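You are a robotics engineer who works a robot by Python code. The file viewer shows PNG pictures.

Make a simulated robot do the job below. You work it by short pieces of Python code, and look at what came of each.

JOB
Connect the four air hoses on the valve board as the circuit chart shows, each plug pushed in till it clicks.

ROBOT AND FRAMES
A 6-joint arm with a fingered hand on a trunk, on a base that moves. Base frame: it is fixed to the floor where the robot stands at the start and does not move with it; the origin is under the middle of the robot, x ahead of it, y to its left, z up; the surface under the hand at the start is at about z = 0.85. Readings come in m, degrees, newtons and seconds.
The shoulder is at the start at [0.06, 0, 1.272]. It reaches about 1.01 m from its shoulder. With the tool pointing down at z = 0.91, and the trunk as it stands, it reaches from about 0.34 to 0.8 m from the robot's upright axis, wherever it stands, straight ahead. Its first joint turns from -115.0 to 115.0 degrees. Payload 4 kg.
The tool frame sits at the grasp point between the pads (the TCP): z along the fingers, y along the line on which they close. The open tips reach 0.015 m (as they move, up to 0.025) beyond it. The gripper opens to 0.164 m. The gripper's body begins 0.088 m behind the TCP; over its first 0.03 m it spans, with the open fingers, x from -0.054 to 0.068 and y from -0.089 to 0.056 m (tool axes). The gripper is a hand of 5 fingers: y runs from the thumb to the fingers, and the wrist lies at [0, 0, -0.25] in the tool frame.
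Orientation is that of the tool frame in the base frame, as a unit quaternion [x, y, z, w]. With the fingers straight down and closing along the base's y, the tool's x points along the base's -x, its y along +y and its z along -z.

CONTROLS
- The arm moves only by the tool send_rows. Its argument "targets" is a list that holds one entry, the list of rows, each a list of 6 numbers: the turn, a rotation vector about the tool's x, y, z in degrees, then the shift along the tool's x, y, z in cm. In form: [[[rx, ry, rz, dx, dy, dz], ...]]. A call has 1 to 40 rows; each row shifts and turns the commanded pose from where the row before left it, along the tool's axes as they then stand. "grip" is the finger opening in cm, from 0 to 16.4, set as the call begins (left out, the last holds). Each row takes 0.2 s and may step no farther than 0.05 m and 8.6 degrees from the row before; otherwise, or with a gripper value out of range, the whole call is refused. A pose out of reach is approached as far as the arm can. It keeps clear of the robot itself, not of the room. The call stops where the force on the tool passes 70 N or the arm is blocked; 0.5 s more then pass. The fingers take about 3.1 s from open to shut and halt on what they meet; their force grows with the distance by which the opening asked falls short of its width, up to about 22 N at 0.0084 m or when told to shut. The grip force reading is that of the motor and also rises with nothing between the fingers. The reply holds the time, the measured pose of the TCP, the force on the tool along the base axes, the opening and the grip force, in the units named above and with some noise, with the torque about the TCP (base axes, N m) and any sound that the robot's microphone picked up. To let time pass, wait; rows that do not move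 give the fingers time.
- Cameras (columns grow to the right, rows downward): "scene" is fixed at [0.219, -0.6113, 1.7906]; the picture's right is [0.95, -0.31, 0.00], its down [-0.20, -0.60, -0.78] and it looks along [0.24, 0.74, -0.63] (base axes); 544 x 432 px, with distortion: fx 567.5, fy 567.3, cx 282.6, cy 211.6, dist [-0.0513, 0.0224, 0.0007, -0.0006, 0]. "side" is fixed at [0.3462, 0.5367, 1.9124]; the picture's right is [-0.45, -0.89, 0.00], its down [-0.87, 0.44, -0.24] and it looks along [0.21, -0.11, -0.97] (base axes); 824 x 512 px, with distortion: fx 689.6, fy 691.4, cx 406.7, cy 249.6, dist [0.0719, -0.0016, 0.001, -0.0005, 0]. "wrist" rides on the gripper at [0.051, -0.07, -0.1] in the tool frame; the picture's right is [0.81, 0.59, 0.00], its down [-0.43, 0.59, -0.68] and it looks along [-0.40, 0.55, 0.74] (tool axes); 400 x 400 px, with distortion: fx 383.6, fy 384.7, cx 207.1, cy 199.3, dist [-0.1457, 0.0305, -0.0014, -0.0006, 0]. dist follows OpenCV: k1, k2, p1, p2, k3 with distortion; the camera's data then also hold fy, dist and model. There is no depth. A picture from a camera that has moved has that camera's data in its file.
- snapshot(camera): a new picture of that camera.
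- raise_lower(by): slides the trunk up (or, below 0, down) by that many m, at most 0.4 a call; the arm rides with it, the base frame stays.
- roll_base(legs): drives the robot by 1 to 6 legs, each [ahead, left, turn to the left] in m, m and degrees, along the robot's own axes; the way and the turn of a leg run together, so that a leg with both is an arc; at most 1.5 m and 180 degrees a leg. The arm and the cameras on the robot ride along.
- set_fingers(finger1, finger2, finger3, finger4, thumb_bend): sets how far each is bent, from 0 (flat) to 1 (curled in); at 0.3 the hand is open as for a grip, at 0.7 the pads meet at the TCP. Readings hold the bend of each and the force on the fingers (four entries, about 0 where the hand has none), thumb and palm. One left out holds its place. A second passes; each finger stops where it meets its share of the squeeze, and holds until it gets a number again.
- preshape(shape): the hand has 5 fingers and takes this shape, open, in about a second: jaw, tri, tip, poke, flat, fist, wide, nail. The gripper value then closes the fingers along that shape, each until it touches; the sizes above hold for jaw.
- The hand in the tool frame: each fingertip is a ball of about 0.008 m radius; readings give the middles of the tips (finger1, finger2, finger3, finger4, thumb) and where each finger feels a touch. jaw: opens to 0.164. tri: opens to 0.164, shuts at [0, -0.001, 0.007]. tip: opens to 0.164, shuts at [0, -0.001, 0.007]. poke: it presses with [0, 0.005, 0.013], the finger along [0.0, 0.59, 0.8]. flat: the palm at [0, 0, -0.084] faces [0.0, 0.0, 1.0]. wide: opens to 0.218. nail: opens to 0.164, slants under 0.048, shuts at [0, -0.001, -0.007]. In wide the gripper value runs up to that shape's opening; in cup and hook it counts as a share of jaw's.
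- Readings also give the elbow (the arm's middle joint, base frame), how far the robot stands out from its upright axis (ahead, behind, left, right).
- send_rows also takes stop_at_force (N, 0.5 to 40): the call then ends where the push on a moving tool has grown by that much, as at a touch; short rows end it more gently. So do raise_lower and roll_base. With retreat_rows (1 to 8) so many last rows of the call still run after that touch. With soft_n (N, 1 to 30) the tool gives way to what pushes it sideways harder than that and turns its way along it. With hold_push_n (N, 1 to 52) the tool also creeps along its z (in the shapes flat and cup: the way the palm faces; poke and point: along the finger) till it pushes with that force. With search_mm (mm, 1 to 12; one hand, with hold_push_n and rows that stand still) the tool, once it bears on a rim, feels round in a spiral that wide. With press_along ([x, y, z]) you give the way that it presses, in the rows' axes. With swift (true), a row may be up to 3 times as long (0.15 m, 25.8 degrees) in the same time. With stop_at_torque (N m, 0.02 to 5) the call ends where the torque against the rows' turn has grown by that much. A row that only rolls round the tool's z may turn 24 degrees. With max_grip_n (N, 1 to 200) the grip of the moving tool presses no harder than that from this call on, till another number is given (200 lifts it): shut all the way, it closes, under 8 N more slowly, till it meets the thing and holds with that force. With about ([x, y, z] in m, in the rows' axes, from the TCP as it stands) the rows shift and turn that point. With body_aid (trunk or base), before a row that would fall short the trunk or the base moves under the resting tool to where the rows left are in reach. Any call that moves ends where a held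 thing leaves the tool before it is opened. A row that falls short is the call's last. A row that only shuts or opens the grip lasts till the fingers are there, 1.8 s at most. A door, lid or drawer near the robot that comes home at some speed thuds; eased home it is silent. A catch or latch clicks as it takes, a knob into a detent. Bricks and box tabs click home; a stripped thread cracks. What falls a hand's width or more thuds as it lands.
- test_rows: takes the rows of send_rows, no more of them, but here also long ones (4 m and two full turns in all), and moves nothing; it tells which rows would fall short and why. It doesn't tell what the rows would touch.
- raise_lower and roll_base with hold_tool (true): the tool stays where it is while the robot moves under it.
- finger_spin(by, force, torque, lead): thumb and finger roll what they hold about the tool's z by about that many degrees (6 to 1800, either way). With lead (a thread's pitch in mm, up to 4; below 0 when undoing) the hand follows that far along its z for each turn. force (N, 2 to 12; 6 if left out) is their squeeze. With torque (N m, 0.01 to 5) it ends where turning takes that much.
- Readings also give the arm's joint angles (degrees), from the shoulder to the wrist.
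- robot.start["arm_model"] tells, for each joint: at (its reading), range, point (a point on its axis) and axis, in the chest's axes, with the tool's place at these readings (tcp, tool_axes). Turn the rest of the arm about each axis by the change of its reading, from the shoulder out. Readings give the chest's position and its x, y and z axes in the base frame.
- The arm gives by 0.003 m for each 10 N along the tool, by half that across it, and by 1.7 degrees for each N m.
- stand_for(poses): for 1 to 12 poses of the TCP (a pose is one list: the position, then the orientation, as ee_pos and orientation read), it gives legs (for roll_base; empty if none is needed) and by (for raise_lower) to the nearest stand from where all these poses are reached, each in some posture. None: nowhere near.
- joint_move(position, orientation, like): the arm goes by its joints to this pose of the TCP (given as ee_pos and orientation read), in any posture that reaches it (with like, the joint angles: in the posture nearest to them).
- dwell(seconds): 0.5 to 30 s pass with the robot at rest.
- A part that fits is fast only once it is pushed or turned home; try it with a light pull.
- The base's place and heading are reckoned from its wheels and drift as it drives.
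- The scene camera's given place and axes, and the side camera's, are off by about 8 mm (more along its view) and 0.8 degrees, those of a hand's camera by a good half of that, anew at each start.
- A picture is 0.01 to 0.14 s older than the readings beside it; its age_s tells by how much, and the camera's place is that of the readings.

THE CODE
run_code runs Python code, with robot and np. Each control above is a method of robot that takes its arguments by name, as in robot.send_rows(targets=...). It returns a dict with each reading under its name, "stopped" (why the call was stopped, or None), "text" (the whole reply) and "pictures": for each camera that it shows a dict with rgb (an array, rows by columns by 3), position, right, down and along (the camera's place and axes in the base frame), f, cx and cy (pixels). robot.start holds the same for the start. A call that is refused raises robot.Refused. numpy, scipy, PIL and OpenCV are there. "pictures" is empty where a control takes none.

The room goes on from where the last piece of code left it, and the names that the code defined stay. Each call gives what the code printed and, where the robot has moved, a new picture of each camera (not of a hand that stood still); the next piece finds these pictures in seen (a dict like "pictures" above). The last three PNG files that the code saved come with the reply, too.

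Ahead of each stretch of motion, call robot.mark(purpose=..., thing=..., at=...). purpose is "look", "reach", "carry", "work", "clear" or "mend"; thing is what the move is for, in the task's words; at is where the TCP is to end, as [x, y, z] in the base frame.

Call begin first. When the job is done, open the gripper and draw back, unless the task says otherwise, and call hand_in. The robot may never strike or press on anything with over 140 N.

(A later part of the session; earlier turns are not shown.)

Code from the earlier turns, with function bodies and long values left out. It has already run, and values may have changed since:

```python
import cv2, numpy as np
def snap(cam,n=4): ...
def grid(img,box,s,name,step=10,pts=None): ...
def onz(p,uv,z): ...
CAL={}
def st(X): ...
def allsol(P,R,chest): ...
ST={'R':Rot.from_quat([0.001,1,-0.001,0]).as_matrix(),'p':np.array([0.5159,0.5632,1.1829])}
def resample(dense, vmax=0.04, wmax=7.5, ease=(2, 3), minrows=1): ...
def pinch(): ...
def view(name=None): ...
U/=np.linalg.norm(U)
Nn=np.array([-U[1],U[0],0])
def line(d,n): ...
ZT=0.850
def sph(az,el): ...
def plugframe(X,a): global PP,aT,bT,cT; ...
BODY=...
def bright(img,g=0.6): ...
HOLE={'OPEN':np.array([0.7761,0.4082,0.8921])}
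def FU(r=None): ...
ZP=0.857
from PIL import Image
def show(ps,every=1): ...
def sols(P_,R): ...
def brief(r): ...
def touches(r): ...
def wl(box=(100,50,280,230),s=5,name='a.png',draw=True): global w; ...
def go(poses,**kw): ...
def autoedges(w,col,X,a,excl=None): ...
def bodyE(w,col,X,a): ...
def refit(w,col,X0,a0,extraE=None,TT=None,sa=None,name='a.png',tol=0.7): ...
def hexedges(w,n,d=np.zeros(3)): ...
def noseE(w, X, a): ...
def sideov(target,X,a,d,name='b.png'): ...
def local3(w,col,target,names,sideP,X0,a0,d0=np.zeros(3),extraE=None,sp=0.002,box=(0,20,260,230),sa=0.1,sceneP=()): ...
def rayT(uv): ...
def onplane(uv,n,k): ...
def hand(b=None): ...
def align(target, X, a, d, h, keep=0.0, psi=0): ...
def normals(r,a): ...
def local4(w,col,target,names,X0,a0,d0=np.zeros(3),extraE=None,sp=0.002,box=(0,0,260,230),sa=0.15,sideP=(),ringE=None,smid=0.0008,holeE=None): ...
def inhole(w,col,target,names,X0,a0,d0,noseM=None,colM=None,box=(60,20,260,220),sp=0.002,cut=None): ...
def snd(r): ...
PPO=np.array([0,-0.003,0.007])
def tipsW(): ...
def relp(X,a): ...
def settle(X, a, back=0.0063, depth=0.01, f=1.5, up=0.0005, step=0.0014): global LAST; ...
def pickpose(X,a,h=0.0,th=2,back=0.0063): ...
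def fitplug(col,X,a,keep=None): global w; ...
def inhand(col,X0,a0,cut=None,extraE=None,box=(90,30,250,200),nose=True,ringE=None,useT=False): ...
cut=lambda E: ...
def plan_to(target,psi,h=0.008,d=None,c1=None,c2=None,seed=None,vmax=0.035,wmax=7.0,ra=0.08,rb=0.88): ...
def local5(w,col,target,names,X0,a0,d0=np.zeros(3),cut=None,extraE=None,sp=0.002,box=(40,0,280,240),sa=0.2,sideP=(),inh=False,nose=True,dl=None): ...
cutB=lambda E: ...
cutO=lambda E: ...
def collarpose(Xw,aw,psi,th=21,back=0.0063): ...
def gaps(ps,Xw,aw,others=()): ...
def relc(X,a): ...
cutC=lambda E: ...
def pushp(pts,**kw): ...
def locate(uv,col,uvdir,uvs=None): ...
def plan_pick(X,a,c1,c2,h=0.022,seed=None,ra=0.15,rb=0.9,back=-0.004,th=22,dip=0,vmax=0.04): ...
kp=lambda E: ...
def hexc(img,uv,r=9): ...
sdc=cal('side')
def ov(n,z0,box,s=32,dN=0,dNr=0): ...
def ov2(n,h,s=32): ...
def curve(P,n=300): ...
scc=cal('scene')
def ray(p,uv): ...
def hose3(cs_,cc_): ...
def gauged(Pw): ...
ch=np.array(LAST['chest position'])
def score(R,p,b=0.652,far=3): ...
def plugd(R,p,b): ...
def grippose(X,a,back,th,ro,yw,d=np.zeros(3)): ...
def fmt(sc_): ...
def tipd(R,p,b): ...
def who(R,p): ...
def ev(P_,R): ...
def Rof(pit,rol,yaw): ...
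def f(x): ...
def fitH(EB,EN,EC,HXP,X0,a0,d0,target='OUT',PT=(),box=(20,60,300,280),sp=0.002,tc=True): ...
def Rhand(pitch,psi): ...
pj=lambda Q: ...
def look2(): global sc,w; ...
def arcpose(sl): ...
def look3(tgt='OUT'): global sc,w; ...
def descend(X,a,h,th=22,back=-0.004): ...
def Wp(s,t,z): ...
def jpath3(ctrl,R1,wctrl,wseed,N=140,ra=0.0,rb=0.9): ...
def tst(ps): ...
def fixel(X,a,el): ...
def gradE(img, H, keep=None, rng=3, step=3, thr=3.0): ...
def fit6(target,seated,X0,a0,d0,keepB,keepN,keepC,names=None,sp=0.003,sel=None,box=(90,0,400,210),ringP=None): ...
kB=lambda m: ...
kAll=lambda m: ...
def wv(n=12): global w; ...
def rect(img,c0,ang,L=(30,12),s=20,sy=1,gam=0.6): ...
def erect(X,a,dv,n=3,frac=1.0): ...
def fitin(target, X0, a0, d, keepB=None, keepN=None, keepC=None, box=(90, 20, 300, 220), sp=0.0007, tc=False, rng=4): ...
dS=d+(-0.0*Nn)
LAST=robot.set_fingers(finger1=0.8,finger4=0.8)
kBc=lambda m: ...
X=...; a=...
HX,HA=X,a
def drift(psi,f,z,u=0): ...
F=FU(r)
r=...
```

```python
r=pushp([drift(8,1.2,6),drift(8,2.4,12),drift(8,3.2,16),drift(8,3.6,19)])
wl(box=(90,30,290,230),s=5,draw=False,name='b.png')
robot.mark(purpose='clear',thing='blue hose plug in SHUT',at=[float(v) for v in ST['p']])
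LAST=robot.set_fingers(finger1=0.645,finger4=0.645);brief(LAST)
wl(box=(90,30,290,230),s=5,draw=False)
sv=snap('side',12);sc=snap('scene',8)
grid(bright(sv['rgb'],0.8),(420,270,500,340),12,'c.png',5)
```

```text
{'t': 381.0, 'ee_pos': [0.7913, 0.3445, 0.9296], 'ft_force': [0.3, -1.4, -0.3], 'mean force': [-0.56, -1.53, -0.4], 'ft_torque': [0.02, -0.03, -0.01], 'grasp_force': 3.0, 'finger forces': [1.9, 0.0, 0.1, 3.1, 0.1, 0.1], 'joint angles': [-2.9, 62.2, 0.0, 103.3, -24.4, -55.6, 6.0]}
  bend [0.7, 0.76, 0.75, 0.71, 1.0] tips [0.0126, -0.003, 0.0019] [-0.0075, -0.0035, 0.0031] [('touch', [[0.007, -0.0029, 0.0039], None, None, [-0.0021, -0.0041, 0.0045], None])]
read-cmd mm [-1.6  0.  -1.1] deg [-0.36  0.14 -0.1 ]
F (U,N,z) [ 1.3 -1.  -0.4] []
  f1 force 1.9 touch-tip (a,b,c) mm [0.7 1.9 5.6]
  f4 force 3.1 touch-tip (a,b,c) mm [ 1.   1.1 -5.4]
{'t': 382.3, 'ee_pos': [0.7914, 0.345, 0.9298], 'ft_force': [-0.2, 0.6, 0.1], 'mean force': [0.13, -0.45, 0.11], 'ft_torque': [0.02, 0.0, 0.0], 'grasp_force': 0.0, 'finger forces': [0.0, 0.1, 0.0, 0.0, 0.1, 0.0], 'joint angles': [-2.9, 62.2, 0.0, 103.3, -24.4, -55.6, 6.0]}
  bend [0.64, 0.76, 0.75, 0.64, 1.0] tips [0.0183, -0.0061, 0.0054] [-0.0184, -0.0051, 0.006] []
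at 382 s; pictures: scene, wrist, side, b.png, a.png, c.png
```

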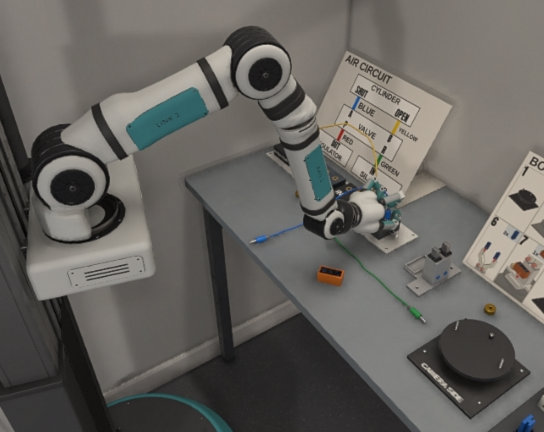

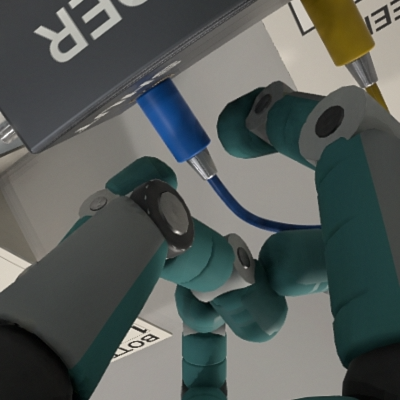

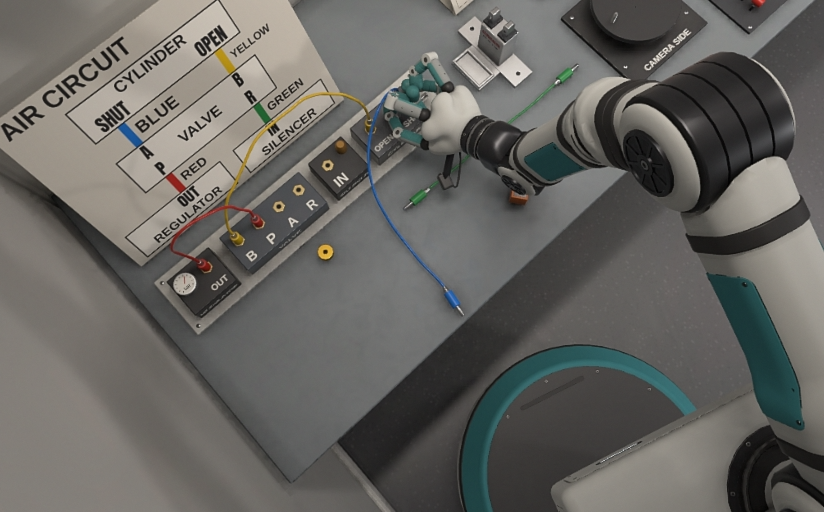

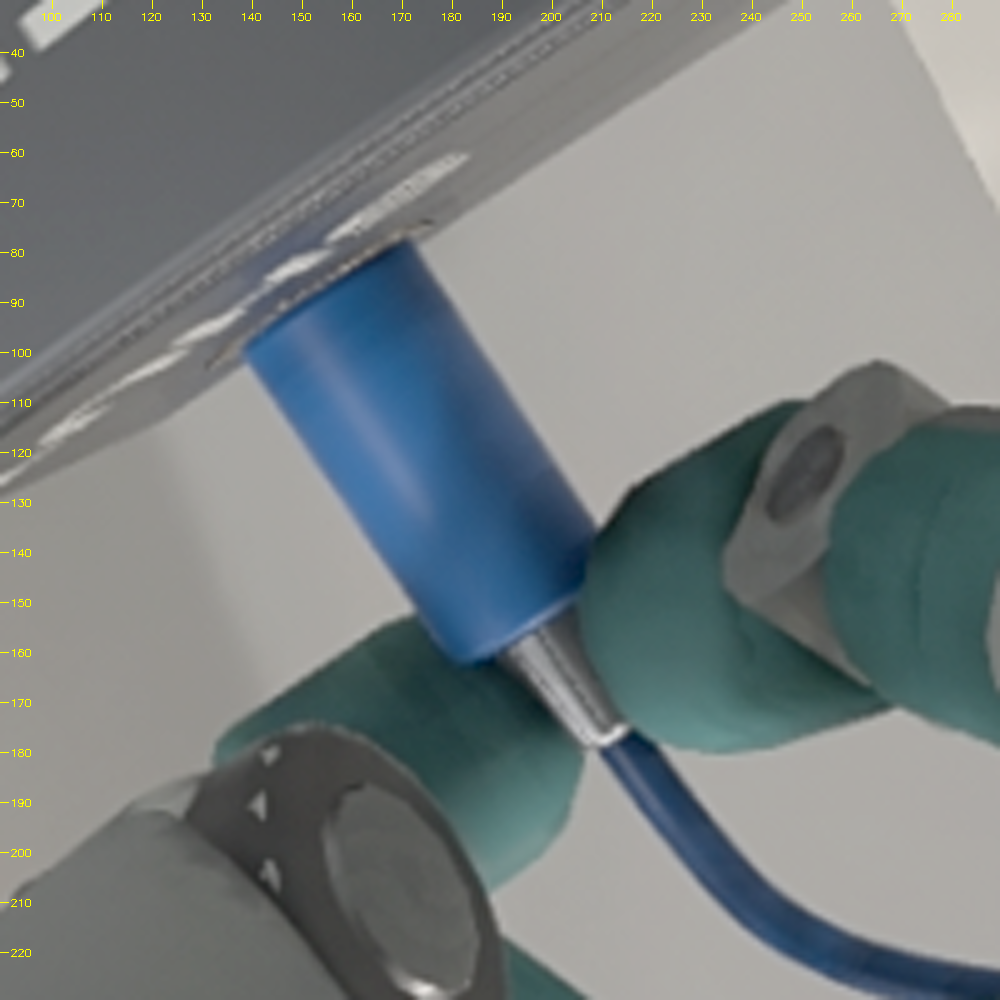

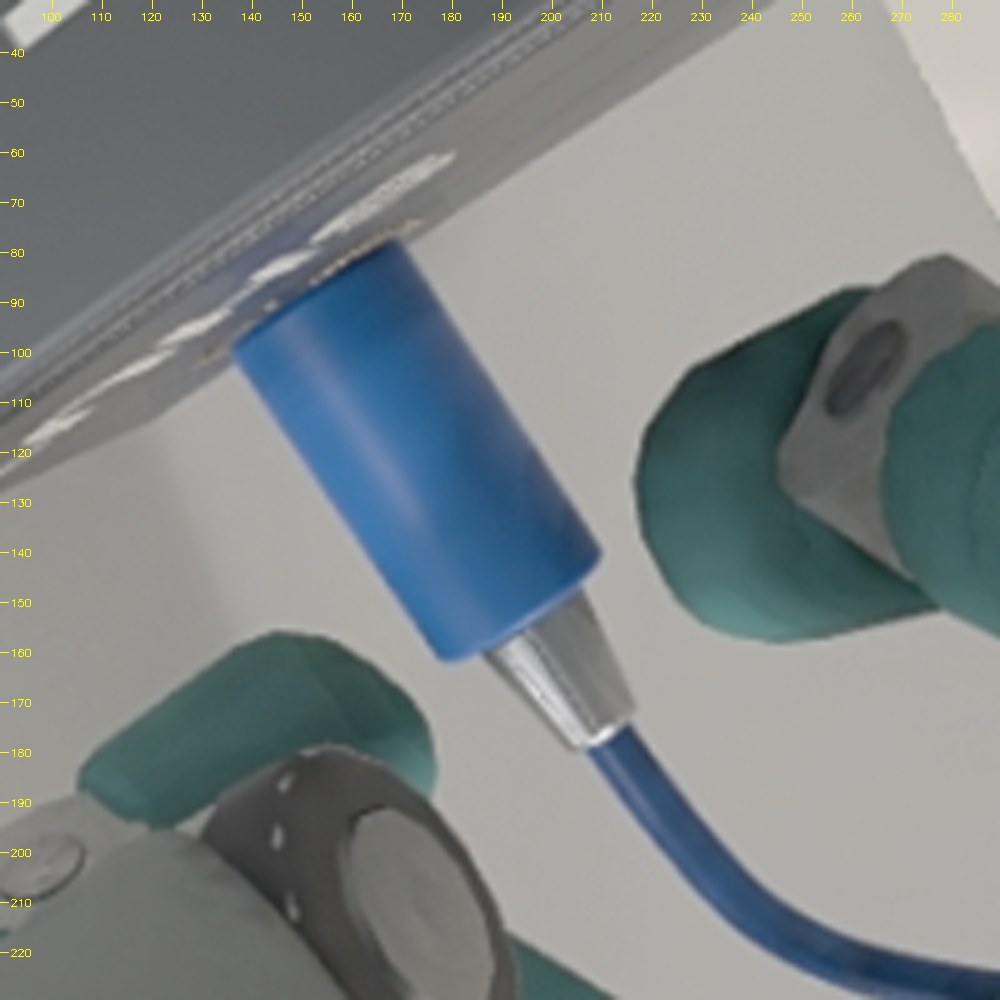

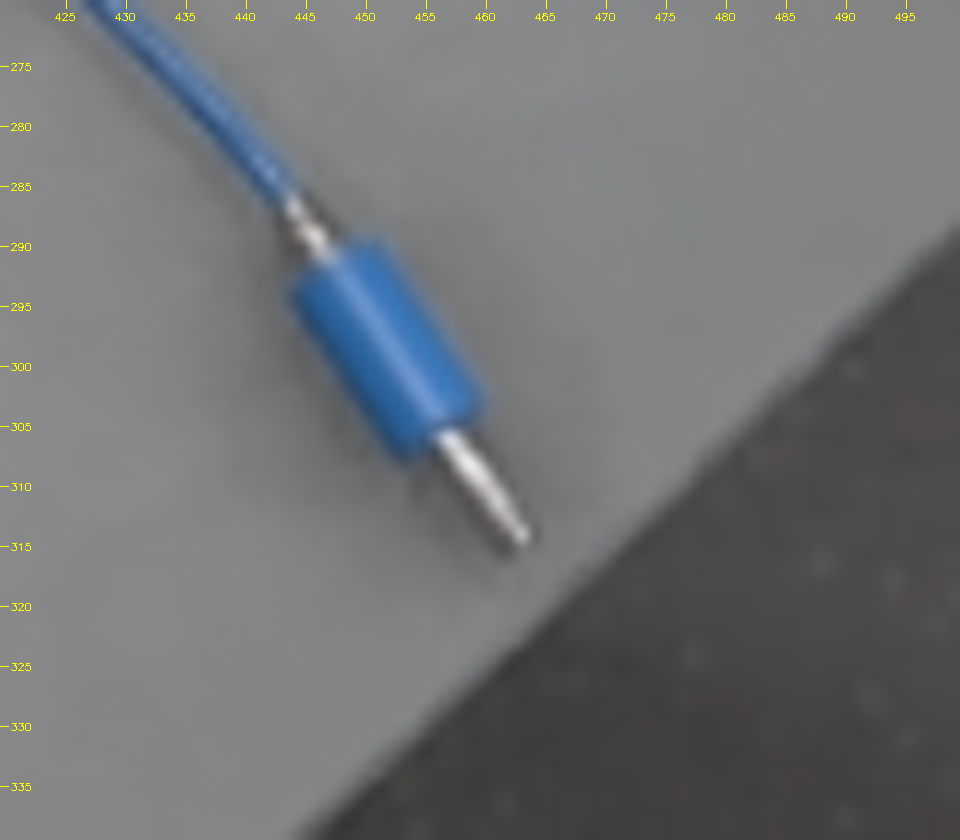

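```python
Xp,ap=locate((452,298.5),'blue',np.array([6,9.]))
Q=onz(sdc,np.array([[444,286.7],[463,314.3]]),ZP);a2=Q[1]-Q[0];a2/=np.linalg.norm(a2);print(a2@U,a2@Nn);ap=(ap+a2)/np.linalg.norm(ap+a2)
plugframe(PPO,sph(np.radians(-90),np.radians(22)));print(st(pinch()),pinch()[2])
P1,R1=pickpose(Xp.copy(),ap,0.022,th=22,back=-0.004);print([q.round().astype(int).tolist() for q in allsol(P1,R1,ch)])
print(st(onz(sdc,np.array([[445,338],[468,318],[499,289.]]),ZT)))
# hose centreline rays in both fixed cameras
Image.fromarray(grid(bright(sc['rgb'],0.7),(240,170,400,260),7,None,10)).save('a.png')
Image.fromarray(grid(bright(sv['rgb'],0.8),(340,60,500,330),4,None,10)).save('b.png')
```

```text
[451.9 298.4] [ 9.2 17.7] s,t [ 0.2449 -0.2811] dir U,N [-0.15 -0.99]
-0.15135045872197814 -0.9884801660350333
[[0.3952 0.0036]] 0.925362230982731
[[-22, 52, 101, -173, -49, -171], [-22, 52, 101, 7, 49, 9]]
[[ 0.1964 -0.3178]
 [ 0.2433 -0.3193]
 [ 0.3098 -0.319 ]]
at 382 s; pictures: a.png, b.png
```

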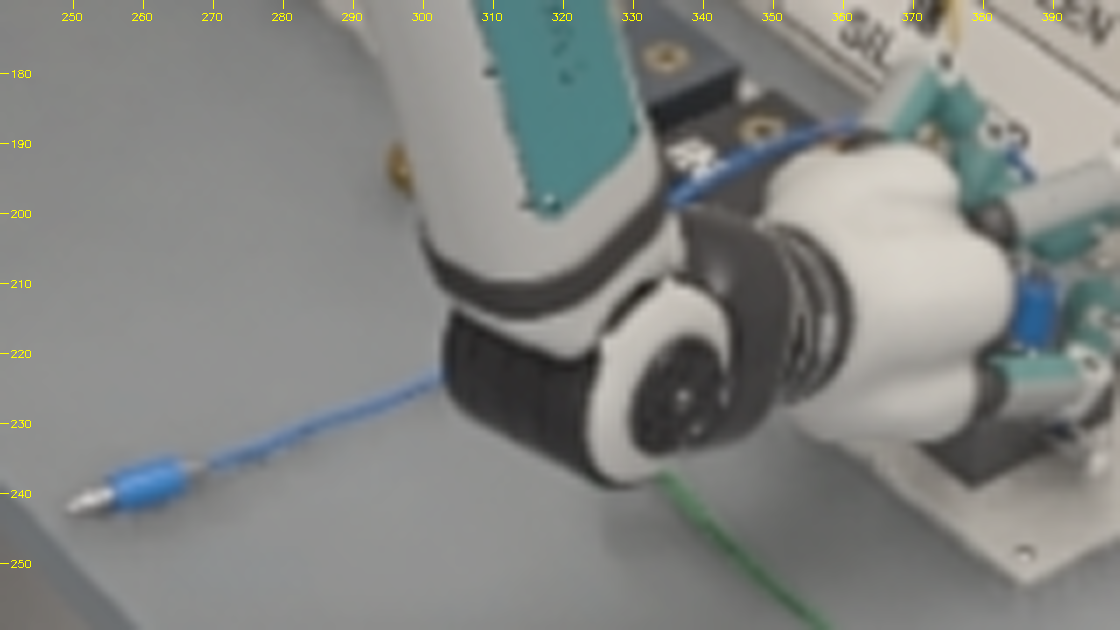

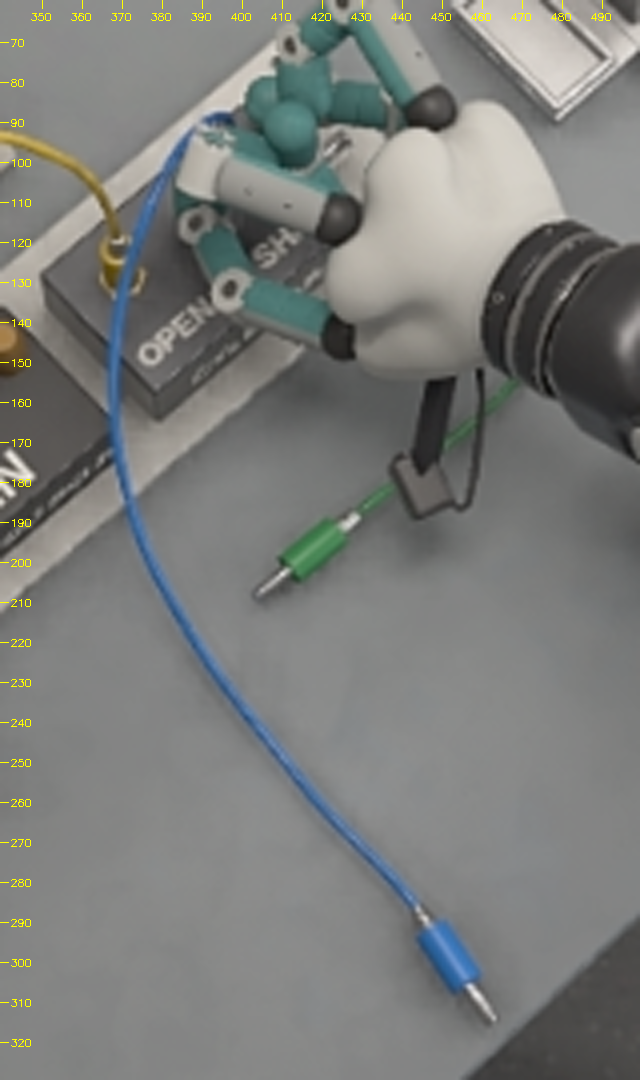

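```python
def trace(sideP,sceneP):
    S=np.concatenate([np.linspace(p_,q_,20) for p_,q_ in zip(sideP[:-1],sideP[1:])]);out=[]
    for uv in sceneP:
        d1=ray(scc,np.array([uv],float))[0];C1=scc['position'];D=ray(sdc,S);C2=sdc['position'];n=np.cross(d1,D);e=np.abs(n@(C2-C1))/np.linalg.norm(n,axis=1);i=np.argmin(e)
        t_=np.cross(C2-C1,D[i])@n[i]/(n[i]@n[i]);out.append(C1+t_*d1)
    return np.array(out)
HB=trace(np.array([(397,89),(388,93),(378,110),(370,135),(368,165),(374,195),(390,227),(415,258),(443,286)],float),[(362,187),(352,190.5),(343,194),(335,198.5),(302,224),(290,229),(280,232),(270,236)])
print(np.c_[st(HB),HB[:,2].round(3)])
HB=np.r_[[HOLE['SHUT']+[0,0,0.035],HOLE['SHUT']+[0,0,0.06]-0.01*U],HB];HBd=np.concatenate([np.linspace(p_,q_,8) for p_,q_ in zip(HB[:-1],HB[1:])])
def hclear(ps,Hs,b=0.65):
    H=np.concatenate(list(hand(b).values())+[BODY,CAL['Cm'][None]]);return [int(1e3*(np.min(np.linalg.norm((p_+H@R_.T)[:,None]-Hs[None],axis=2))-0.011)) for R_,p_ in ps]
p=pinch()
dense=jpath3([p-0.09*Nn+0.02*U+[0,0,0.005],Wp(.38,-.21,0.99),P1+[0,0,0.10]+0.01*U,P1],R1,[(-15,-45,8),(0,20,8)],[7,49,9],ra=0.08,rb=0.88)
ps=resample(dense,vmax=0.035,wmax=7);show(ps);tst(ps);print(hclear(ps,HBd))
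print('cam',[np.r_[st(p_+R_@CAL['Cm'])[0],(p_+R_@CAL['Cm'])[2]].round(2).tolist() for R_,p_ in ps[::2]])
```

```text
[[ 0.3171 -0.0243  0.953 ]
 [ 0.2972 -0.0386  0.936 ]
 [ 0.2806 -0.0532  0.921 ]
 [ 0.2704 -0.0701  0.907 ]
 [ 0.2498 -0.158   0.849 ]
 [ 0.2475 -0.194   0.848 ]
 [ 0.2476 -0.2247  0.853 ]
 [ 0.2479 -0.255   0.855 ]]
q0 [ -3.  62. 103. -25. -55.   6.] q1 [-23.  52. 101.   7.  48.   9.] turn 94.0 direct 92.0
0 [ 0.397 -0.007] 0.926 a [-0.01  0.   -1.  ] z [-0.13  0.92 -0.37] 0.031 [ -2.  61. 105. -25. -55.   6.]
1 [ 0.4   -0.029] 0.929 a [-0.02 -0.03 -1.  ] z [-0.11  0.91 -0.4 ] 0.038 [ -2.  59. 109. -24. -55.   6.]
2 [ 0.399 -0.061] 0.936 a [-0.03 -0.13 -0.99] z [-0.07  0.87 -0.49] 0.057 [ -2.  53. 116. -21. -50.   7.]
3 [ 0.394 -0.09 ] 0.943 a [-0.04 -0.24 -0.97] z [-0.04  0.81 -0.58] 0.078 [ -4.  47. 121. -18. -43.   7.]
4 [ 0.386 -0.117] 0.949 a [-0.04 -0.35 -0.94] z [-0.02  0.74 -0.67] 0.09 [ -6.  42. 125. -15. -35.   7.]
5 [ 0.377 -0.141] 0.955 a [-0.05 -0.45 -0.89] z [ 0.    0.66 -0.75] 0.096 [ -8.  37. 128. -13. -26.   8.]
6 [ 0.365 -0.163] 0.959 a [-0.06 -0.55 -0.84] z [ 0.01  0.57 -0.82] 0.1 [-10.  33. 129. -10. -17.   8.]
7 [ 0.352 -0.183] 0.961 a [-0.07 -0.64 -0.77] z [ 0.02  0.47 -0.88] 0.103 [-12.  31. 129.  -7.  -8.   8.]
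8 [ 0.338 -0.201] 0.962 a [-0.09 -0.72 -0.69] z [ 0.02  0.37 -0.93] 0.104 [-14.  29. 128.  -5.   1.   9.]
9 [ 0.325 -0.216] 0.961 a [-0.1  -0.79 -0.6 ] z [ 0.01  0.26 -0.97] 0.104 [-16.  29. 126.  -2.  10.   8.]
10 [ 0.311 -0.23 ] 0.958 a [-0.12 -0.85 -0.51] z [-0.    0.15 -0.99] 0.101 [-17.  30. 123.  -0.  18.   8.]
11 [ 0.298 -0.241] 0.954 a [-0.14 -0.91 -0.4 ] z [-0.02  0.03 -1.  ] 0.096 [-18.  32. 120.   2.  26.   9.]
12 [ 0.285 -0.251] 0.947 a [-0.15 -0.94 -0.29] z [-0.03 -0.08 -1.  ] 0.09 [-19.  35. 116.   4.  33.   9.]
13 [ 0.273 -0.26 ] 0.937 a [-0.17 -0.97 -0.18] z [-0.05 -0.19 -0.98] 0.08 [-20.  39. 112.   5.  40.   9.]
14 [ 0.262 -0.266] 0.924 a [-0.18 -0.98 -0.07] z [-0.07 -0.3  -0.95] 0.067 [-21.  44. 106.   7.  47.   9.]
15 [ 0.252 -0.271] 0.904 a [-0.17 -0.99 -0.02] z [-0.06 -0.35 -0.94] 0.048 [-22.  48. 104.   7.  48.   9.]
16 [ 0.247 -0.272] 0.888 a [-0.16 -0.99 -0.01] z [-0.06 -0.36 -0.93] 0.032 [-22.  50. 102.   7.  48.   9.]
17 [ 0.246 -0.273] 0.88 a [-0.15 -0.99 -0.  ] z [-0.06 -0.37 -0.93] 0.024 [-23.  52. 101.   7.  48.   9.]
['every row is in reach']
[3, 22, 51, 74, 95, 108, 116, 120, 121, 112, 103, 94, 83, 72, 59, 42, 30, 25]
cam [[0.36, -0.14, 0.91], [0.36, -0.19, 0.94], [0.34, -0.24, 0.98], [0.31, -0.27, 1.01], [0.28, -0.3, 1.04], [0.25, -0.3, 1.06], [0.23, -0.3, 1.06], [0.21, -0.28, 1.05], [0.2, -0.28, 1.01]]
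at 382 s; pictures: scene, wrist, side
```

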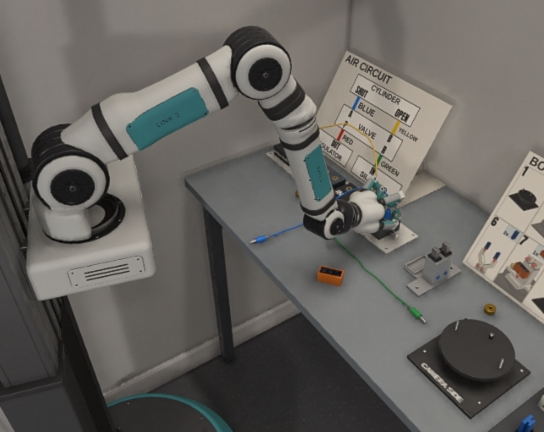

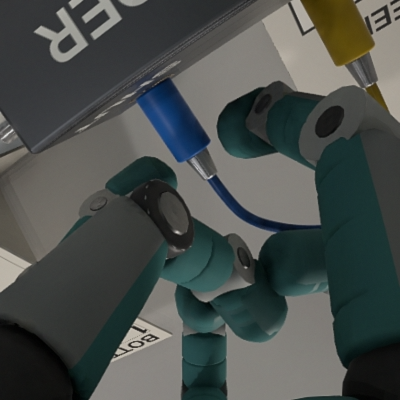

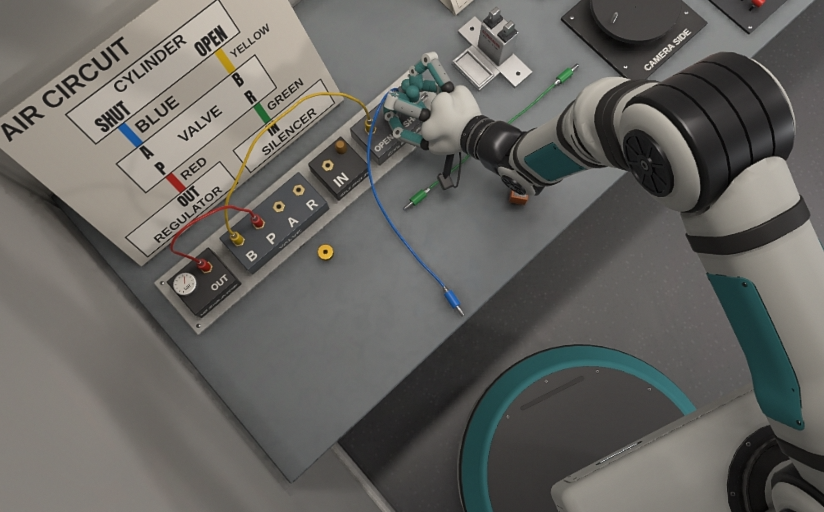

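```python
robot.mark(purpose='reach',thing='blue hose second plug',at=[float(v) for v in ps[-1][1]])
r=go(ps,max_grip_n=9);print(r['stopped'],snd(r))
Xp,ap=fitplug('blue',Xp,ap)
```

```text
{'t': 386.4, 'ee_pos': [0.4946, 0.4137, 0.8838], 'ft_force': [0.6, 0.2, 0.5], 'ft_torque': [0.0, -0.03, 0.05], 'grasp_force': 0.1, 'finger forces': [0.0, 0.0, 0.0, 0.0, 0.0, 0.0], 'joint angles': [-22.6, 51.5, 0.0, 101.8, 7.5, 48.3, 8.8]}
  bend [0.64, 0.76, 0.75, 0.64, 1.0] tips [0.0193, -0.0061, 0.0067] [-0.0184, -0.0051, 0.006] []
read-cmd mm [-1.7  1.  -1.6] deg [0.08 0.15 0.13]
None []
fit [0.4834 0.4096 0.857 ] head -173.6 res 0.35 143
fit [0.4833 0.4103 0.8588] head -173.3 res 0.23 143
fit [0.483  0.4112 0.8613] head -172.9 res 0.4 143
f1 behind ledge -7.6 side -19.1 z 31.4
f4 behind ledge -6.1 side 18.6 z 31.7
PP behind ledge -4.7 side 0.2 z 30.0
plug z 0.8613
at 386 s; pictures: scene, wrist, side, a.png
```

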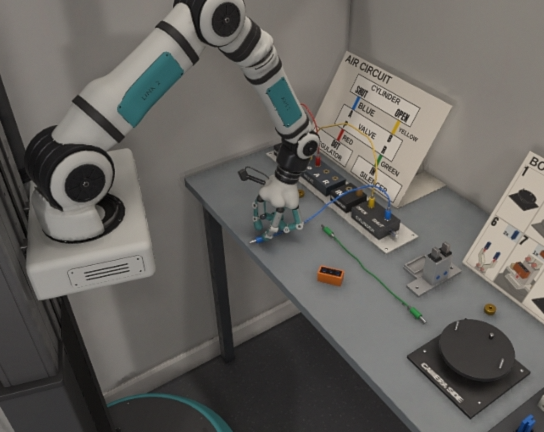

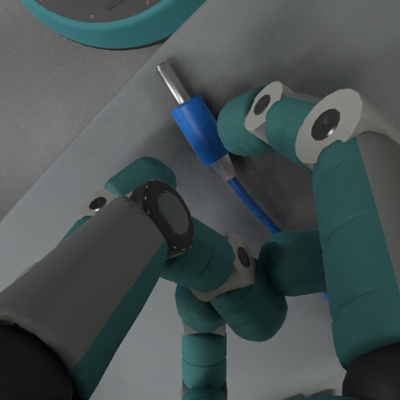

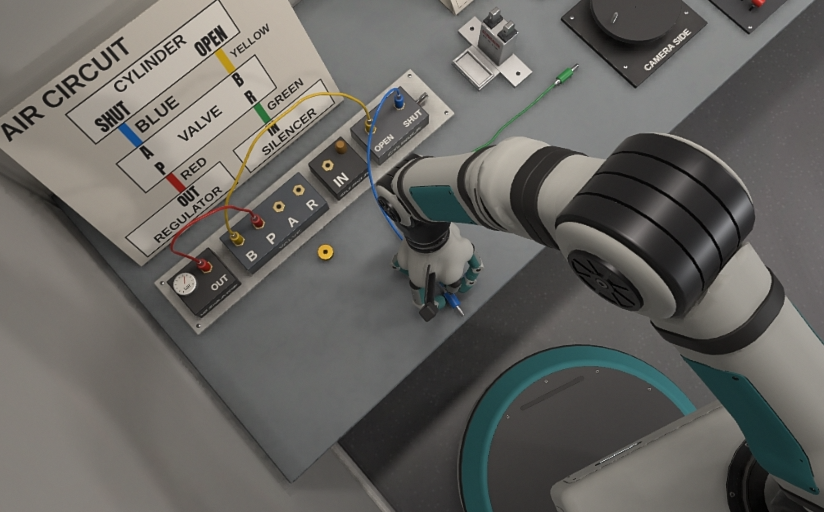

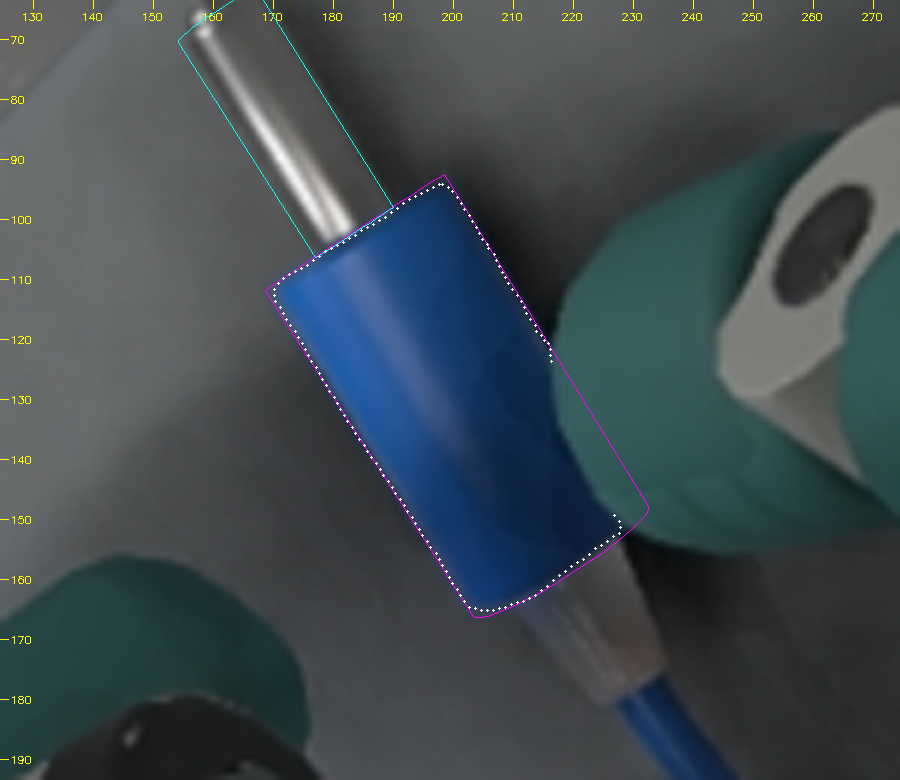

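```python
ps=descend(Xp,ap,-0.001)
r=go(ps+[ps[-1]]);print(FU(r))
Xp2,ap2=fitplug('blue',Xp,ap)
```

```text
{'t': 388.0, 'ee_pos': [0.4955, 0.4128, 0.8653], 'ft_force': [-0.3, -0.1, -0.4], 'ft_torque': [-0.01, 0.01, 0.02], 'grasp_force': 0.1, 'finger forces': [0.0, 0.0, 0.0, 0.0, 0.0, 0.1], 'joint angles': [-22.4, 54.1, 0.0, 100.4, 7.8, 47.2, 8.8]}
  bend [0.64, 0.76, 0.75, 0.64, 1.0] tips [0.0193, -0.0061, 0.0067] [-0.0184, -0.0051, 0.006] []
read-cmd mm [-1.4 -0.1 -1.4] deg [ 0.05  0.05 -0.03]
[ 0.  -0.3 -0.4]
fit [0.4821 0.4103 0.857 ] head -174.6 res 0.29 189
fit [0.4819 0.4107 0.8581] head -174.6 res 0.22 189
fit [0.4817 0.4116 0.8606] head -174.8 res 0.51 189
f1 behind ledge -6.2 side -18.9 z 12.8
f4 behind ledge -3.7 side 18.7 z 13.0
PP behind ledge -2.8 side 0.3 z 11.3
plug z 0.8606
at 388 s; pictures: scene, wrist, side, a.png
```

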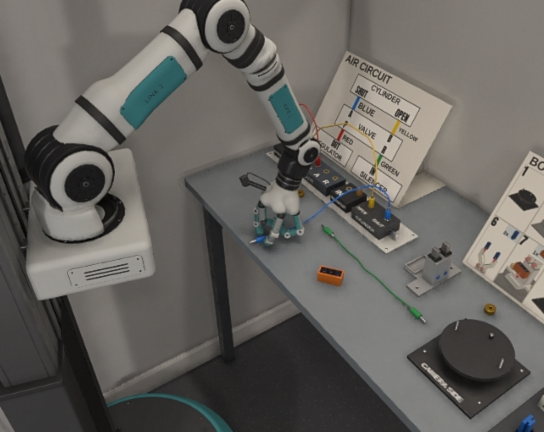

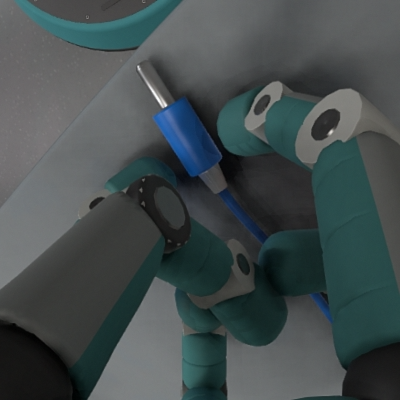

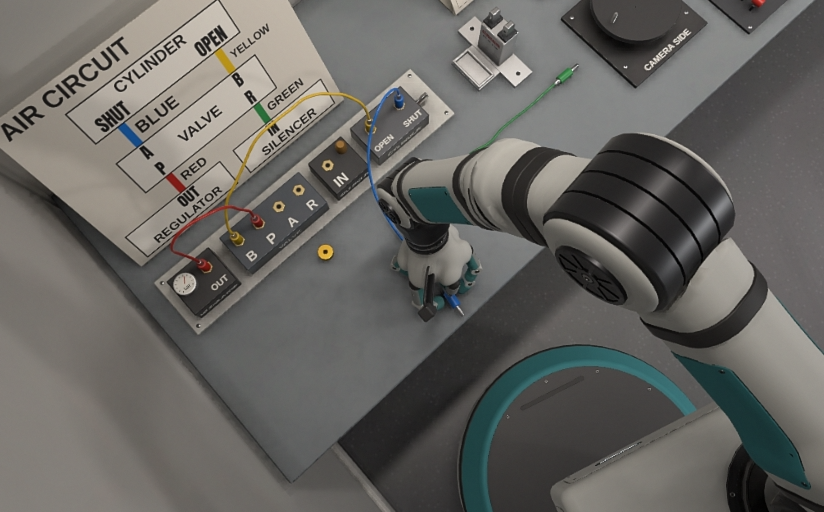

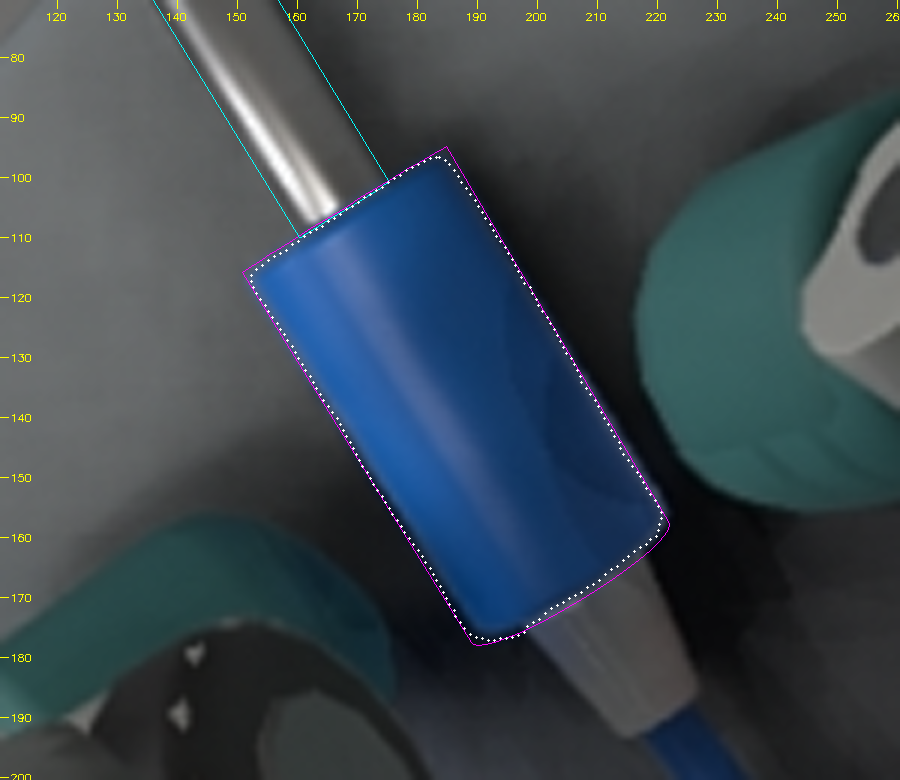

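```python
r=go(line(ap2*0.001+[0,0,-0.0005],1),max_grip_n=10.5)
LAST=robot.set_fingers(finger1=0.74,finger4=0.74);brief(LAST);print(FU(LAST))
w=view();plugframe(PPO,sph(np.radians(-90),np.radians(22)))
X0=ST['R'].T@(Xp2-ST['p']);a0=ST['R'].T@ap2
HX,HA=inhand('blue',X0,a0,cutB,nose=False,useT=True);normals(LAST,HA)
```

```text
{'t': 388.7, 'ee_pos': [0.4945, 0.4125, 0.8646], 'ft_force': [0.1, 0.9, 1.1], 'ft_torque': [0.02, -0.03, 0.01], 'grasp_force': 0.1, 'finger forces': [0.0, 0.0, 0.0, 0.1, 0.0, 0.0], 'joint angles': [-22.4, 54.2, 0.0, 100.5, 7.8, 47.0, 8.8]}
  bend [0.64, 0.76, 0.75, 0.64, 1.0] tips [0.0193, -0.0061, 0.0067] [-0.0184, -0.0051, 0.006] []
read-cmd mm [-1.4 -0.3 -1.6] deg [ 0.05  0.05 -0.03]
{'t': 389.8, 'ee_pos': [0.4944, 0.4125, 0.8648], 'ft_force': [0.1, -0.2, 0.6], 'mean force': [0.17, -0.05, 0.32], 'ft_torque': [0.01, -0.01, 0.02], 'grasp_force': 2.4, 'finger forces': [2.0, 0.1, 0.1, 2.0, 0.1, 0.0], 'joint angles': [-22.4, 54.2, 0.0, 100.5, 7.8, 47.0, 8.8]}
  bend [0.67, 0.76, 0.75, 0.67, 1.0] tips [0.0134, -0.0041, 0.0068] [-0.0131, -0.0041, 0.007] [('touch', [[0.0071, -0.0026, 0.0098], None, None, [-0.0071, -0.0043, 0.0092], None])]
[0.1 0.1 0.3]
X [ 0.0001 -0.0103  0.0118] az/el [-92.6  22.8] bias [0.36 0.3 ] res 0.4 tips behind ledge -4.9, axis outside 2.1
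  f1 force 2.0 touch-tip (a,b,c) mm [0.  3.2 6.4]
  f4 force 2.0 touch-tip (a,b,c) mm [ 0.8  2.1 -6. ]
at 390 s; pictures: scene, wrist, side, a.png
```

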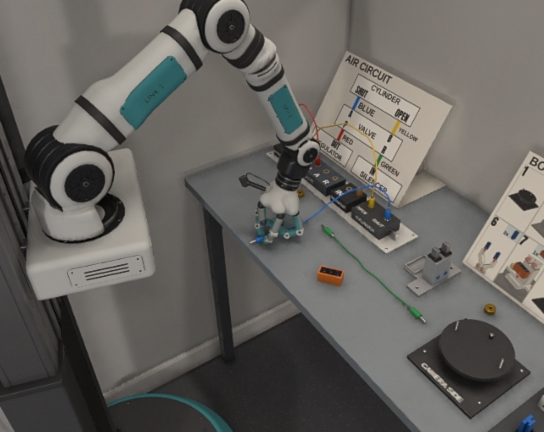

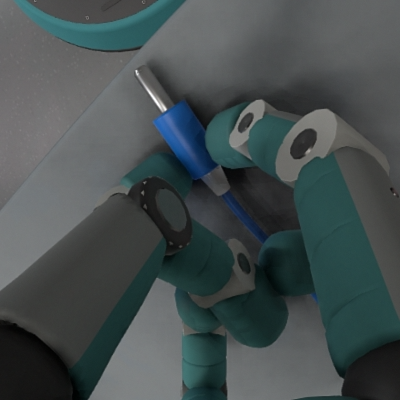

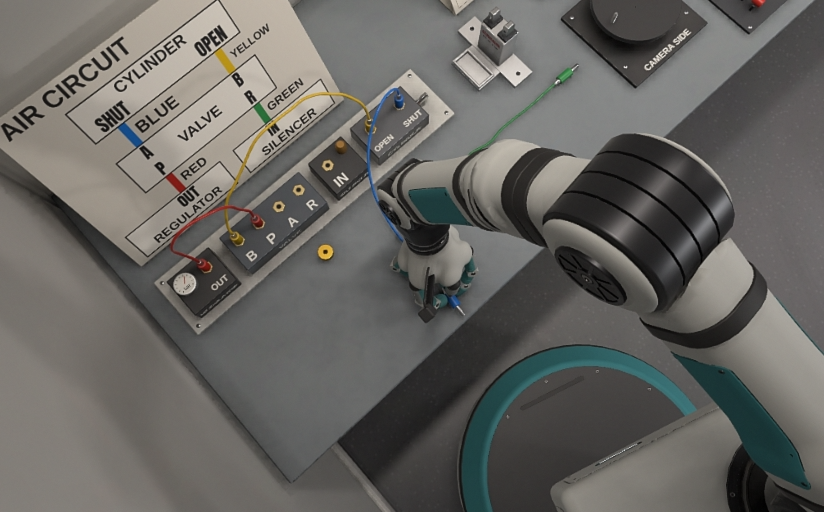

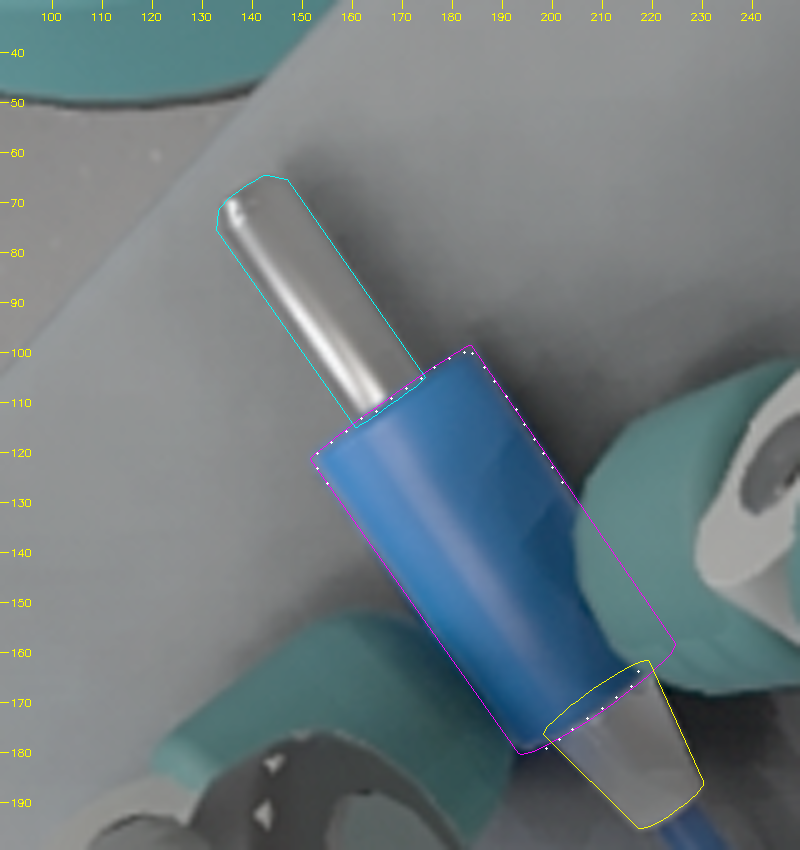

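```python
ps=[(ST['R'],ST['p']+[0,0,h]+Nn*n_) for h,n_ in ((0.003,0),(0.008,0.001),(0.015,0.004),(0.022,0.008))]
robot.mark(purpose='carry',thing='blue hose second plug',at=[float(v) for v in ps[-1][1]])
r=go(ps);normals(r,HA)
if min(r['finger forces'][0],r['finger forces'][3])<2.3 and min(r['finger forces'][0],r['finger forces'][3])>0.5:
    LAST=robot.set_fingers(finger1=0.76,finger4=0.76);brief(LAST)
w=view();HX,HA=inhand('blue',HX,HA,cutB,nose=False,useT=True);normals(LAST,HA)
```

```text
{'t': 390.9, 'ee_pos': [0.5039, 0.4155, 0.8863], 'ft_force': [0.4, -0.1, 0.0], 'ft_torque': [0.04, 0.04, -0.01], 'grasp_force': 2.0, 'finger forces': [2.1, 0.1, 0.0, 2.1, 0.0, 0.0], 'joint angles': [-22.4, 52.1, 0.0, 100.0, 7.5, 49.6, 9.2]}
  bend [0.67, 0.76, 0.75, 0.67, 1.0] tips [0.0134, -0.0041, 0.0068] [-0.0131, -0.0041, 0.007] [('touch', [[0.0062, -0.0033, 0.0081], None, None, [-0.0071, -0.0025, 0.0093], None])]
read-cmd mm [ 0.3  0.5 -1.9] deg [-0.18  0.29  0.1 ]
  f1 force 2.1 touch-tip (a,b,c) mm [0.1 1.4 7.2]
  f4 force 2.1 touch-tip (a,b,c) mm [-0.8  2.8 -5.9]
{'t': 391.9, 'ee_pos': [0.5038, 0.4154, 0.886], 'ft_force': [-0.4, 0.5, -0.7], 'mean force': [-0.08, 0.43, -0.16], 'ft_torque': [0.0, -0.02, 0.0], 'grasp_force': 4.0, 'finger forces': [3.4, 0.0, 0.0, 3.4, 0.0, 0.0], 'joint angles': [-22.4, 52.1, 0.0, 100.0, 7.5, 49.6, 9.2]}
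  bend [0.68, 0.76, 0.75, 0.68, 1.0] tips [0.0117, -0.003, 0.0064] [-0.0119, -0.0028, 0.005] [('touch', [[0.0059, -0.0026, 0.0078], None, None, [-0.0062, -0.0027, 0.0083], None])]
X [ 0.0001 -0.0092  0.0114] az/el [-91.5  23.1] bias [0.61 0.3 ] res 0.28 tips behind ledge -4.6, axis outside 2.8
  f1 force 3.4 touch-tip (a,b,c) mm [0.3 1.4 5.8]
  f4 force 3.4 touch-tip (a,b,c) mm [ 1.1  3.1 -5.7]
at 392 s; pictures: scene, wrist, side, a.png
```

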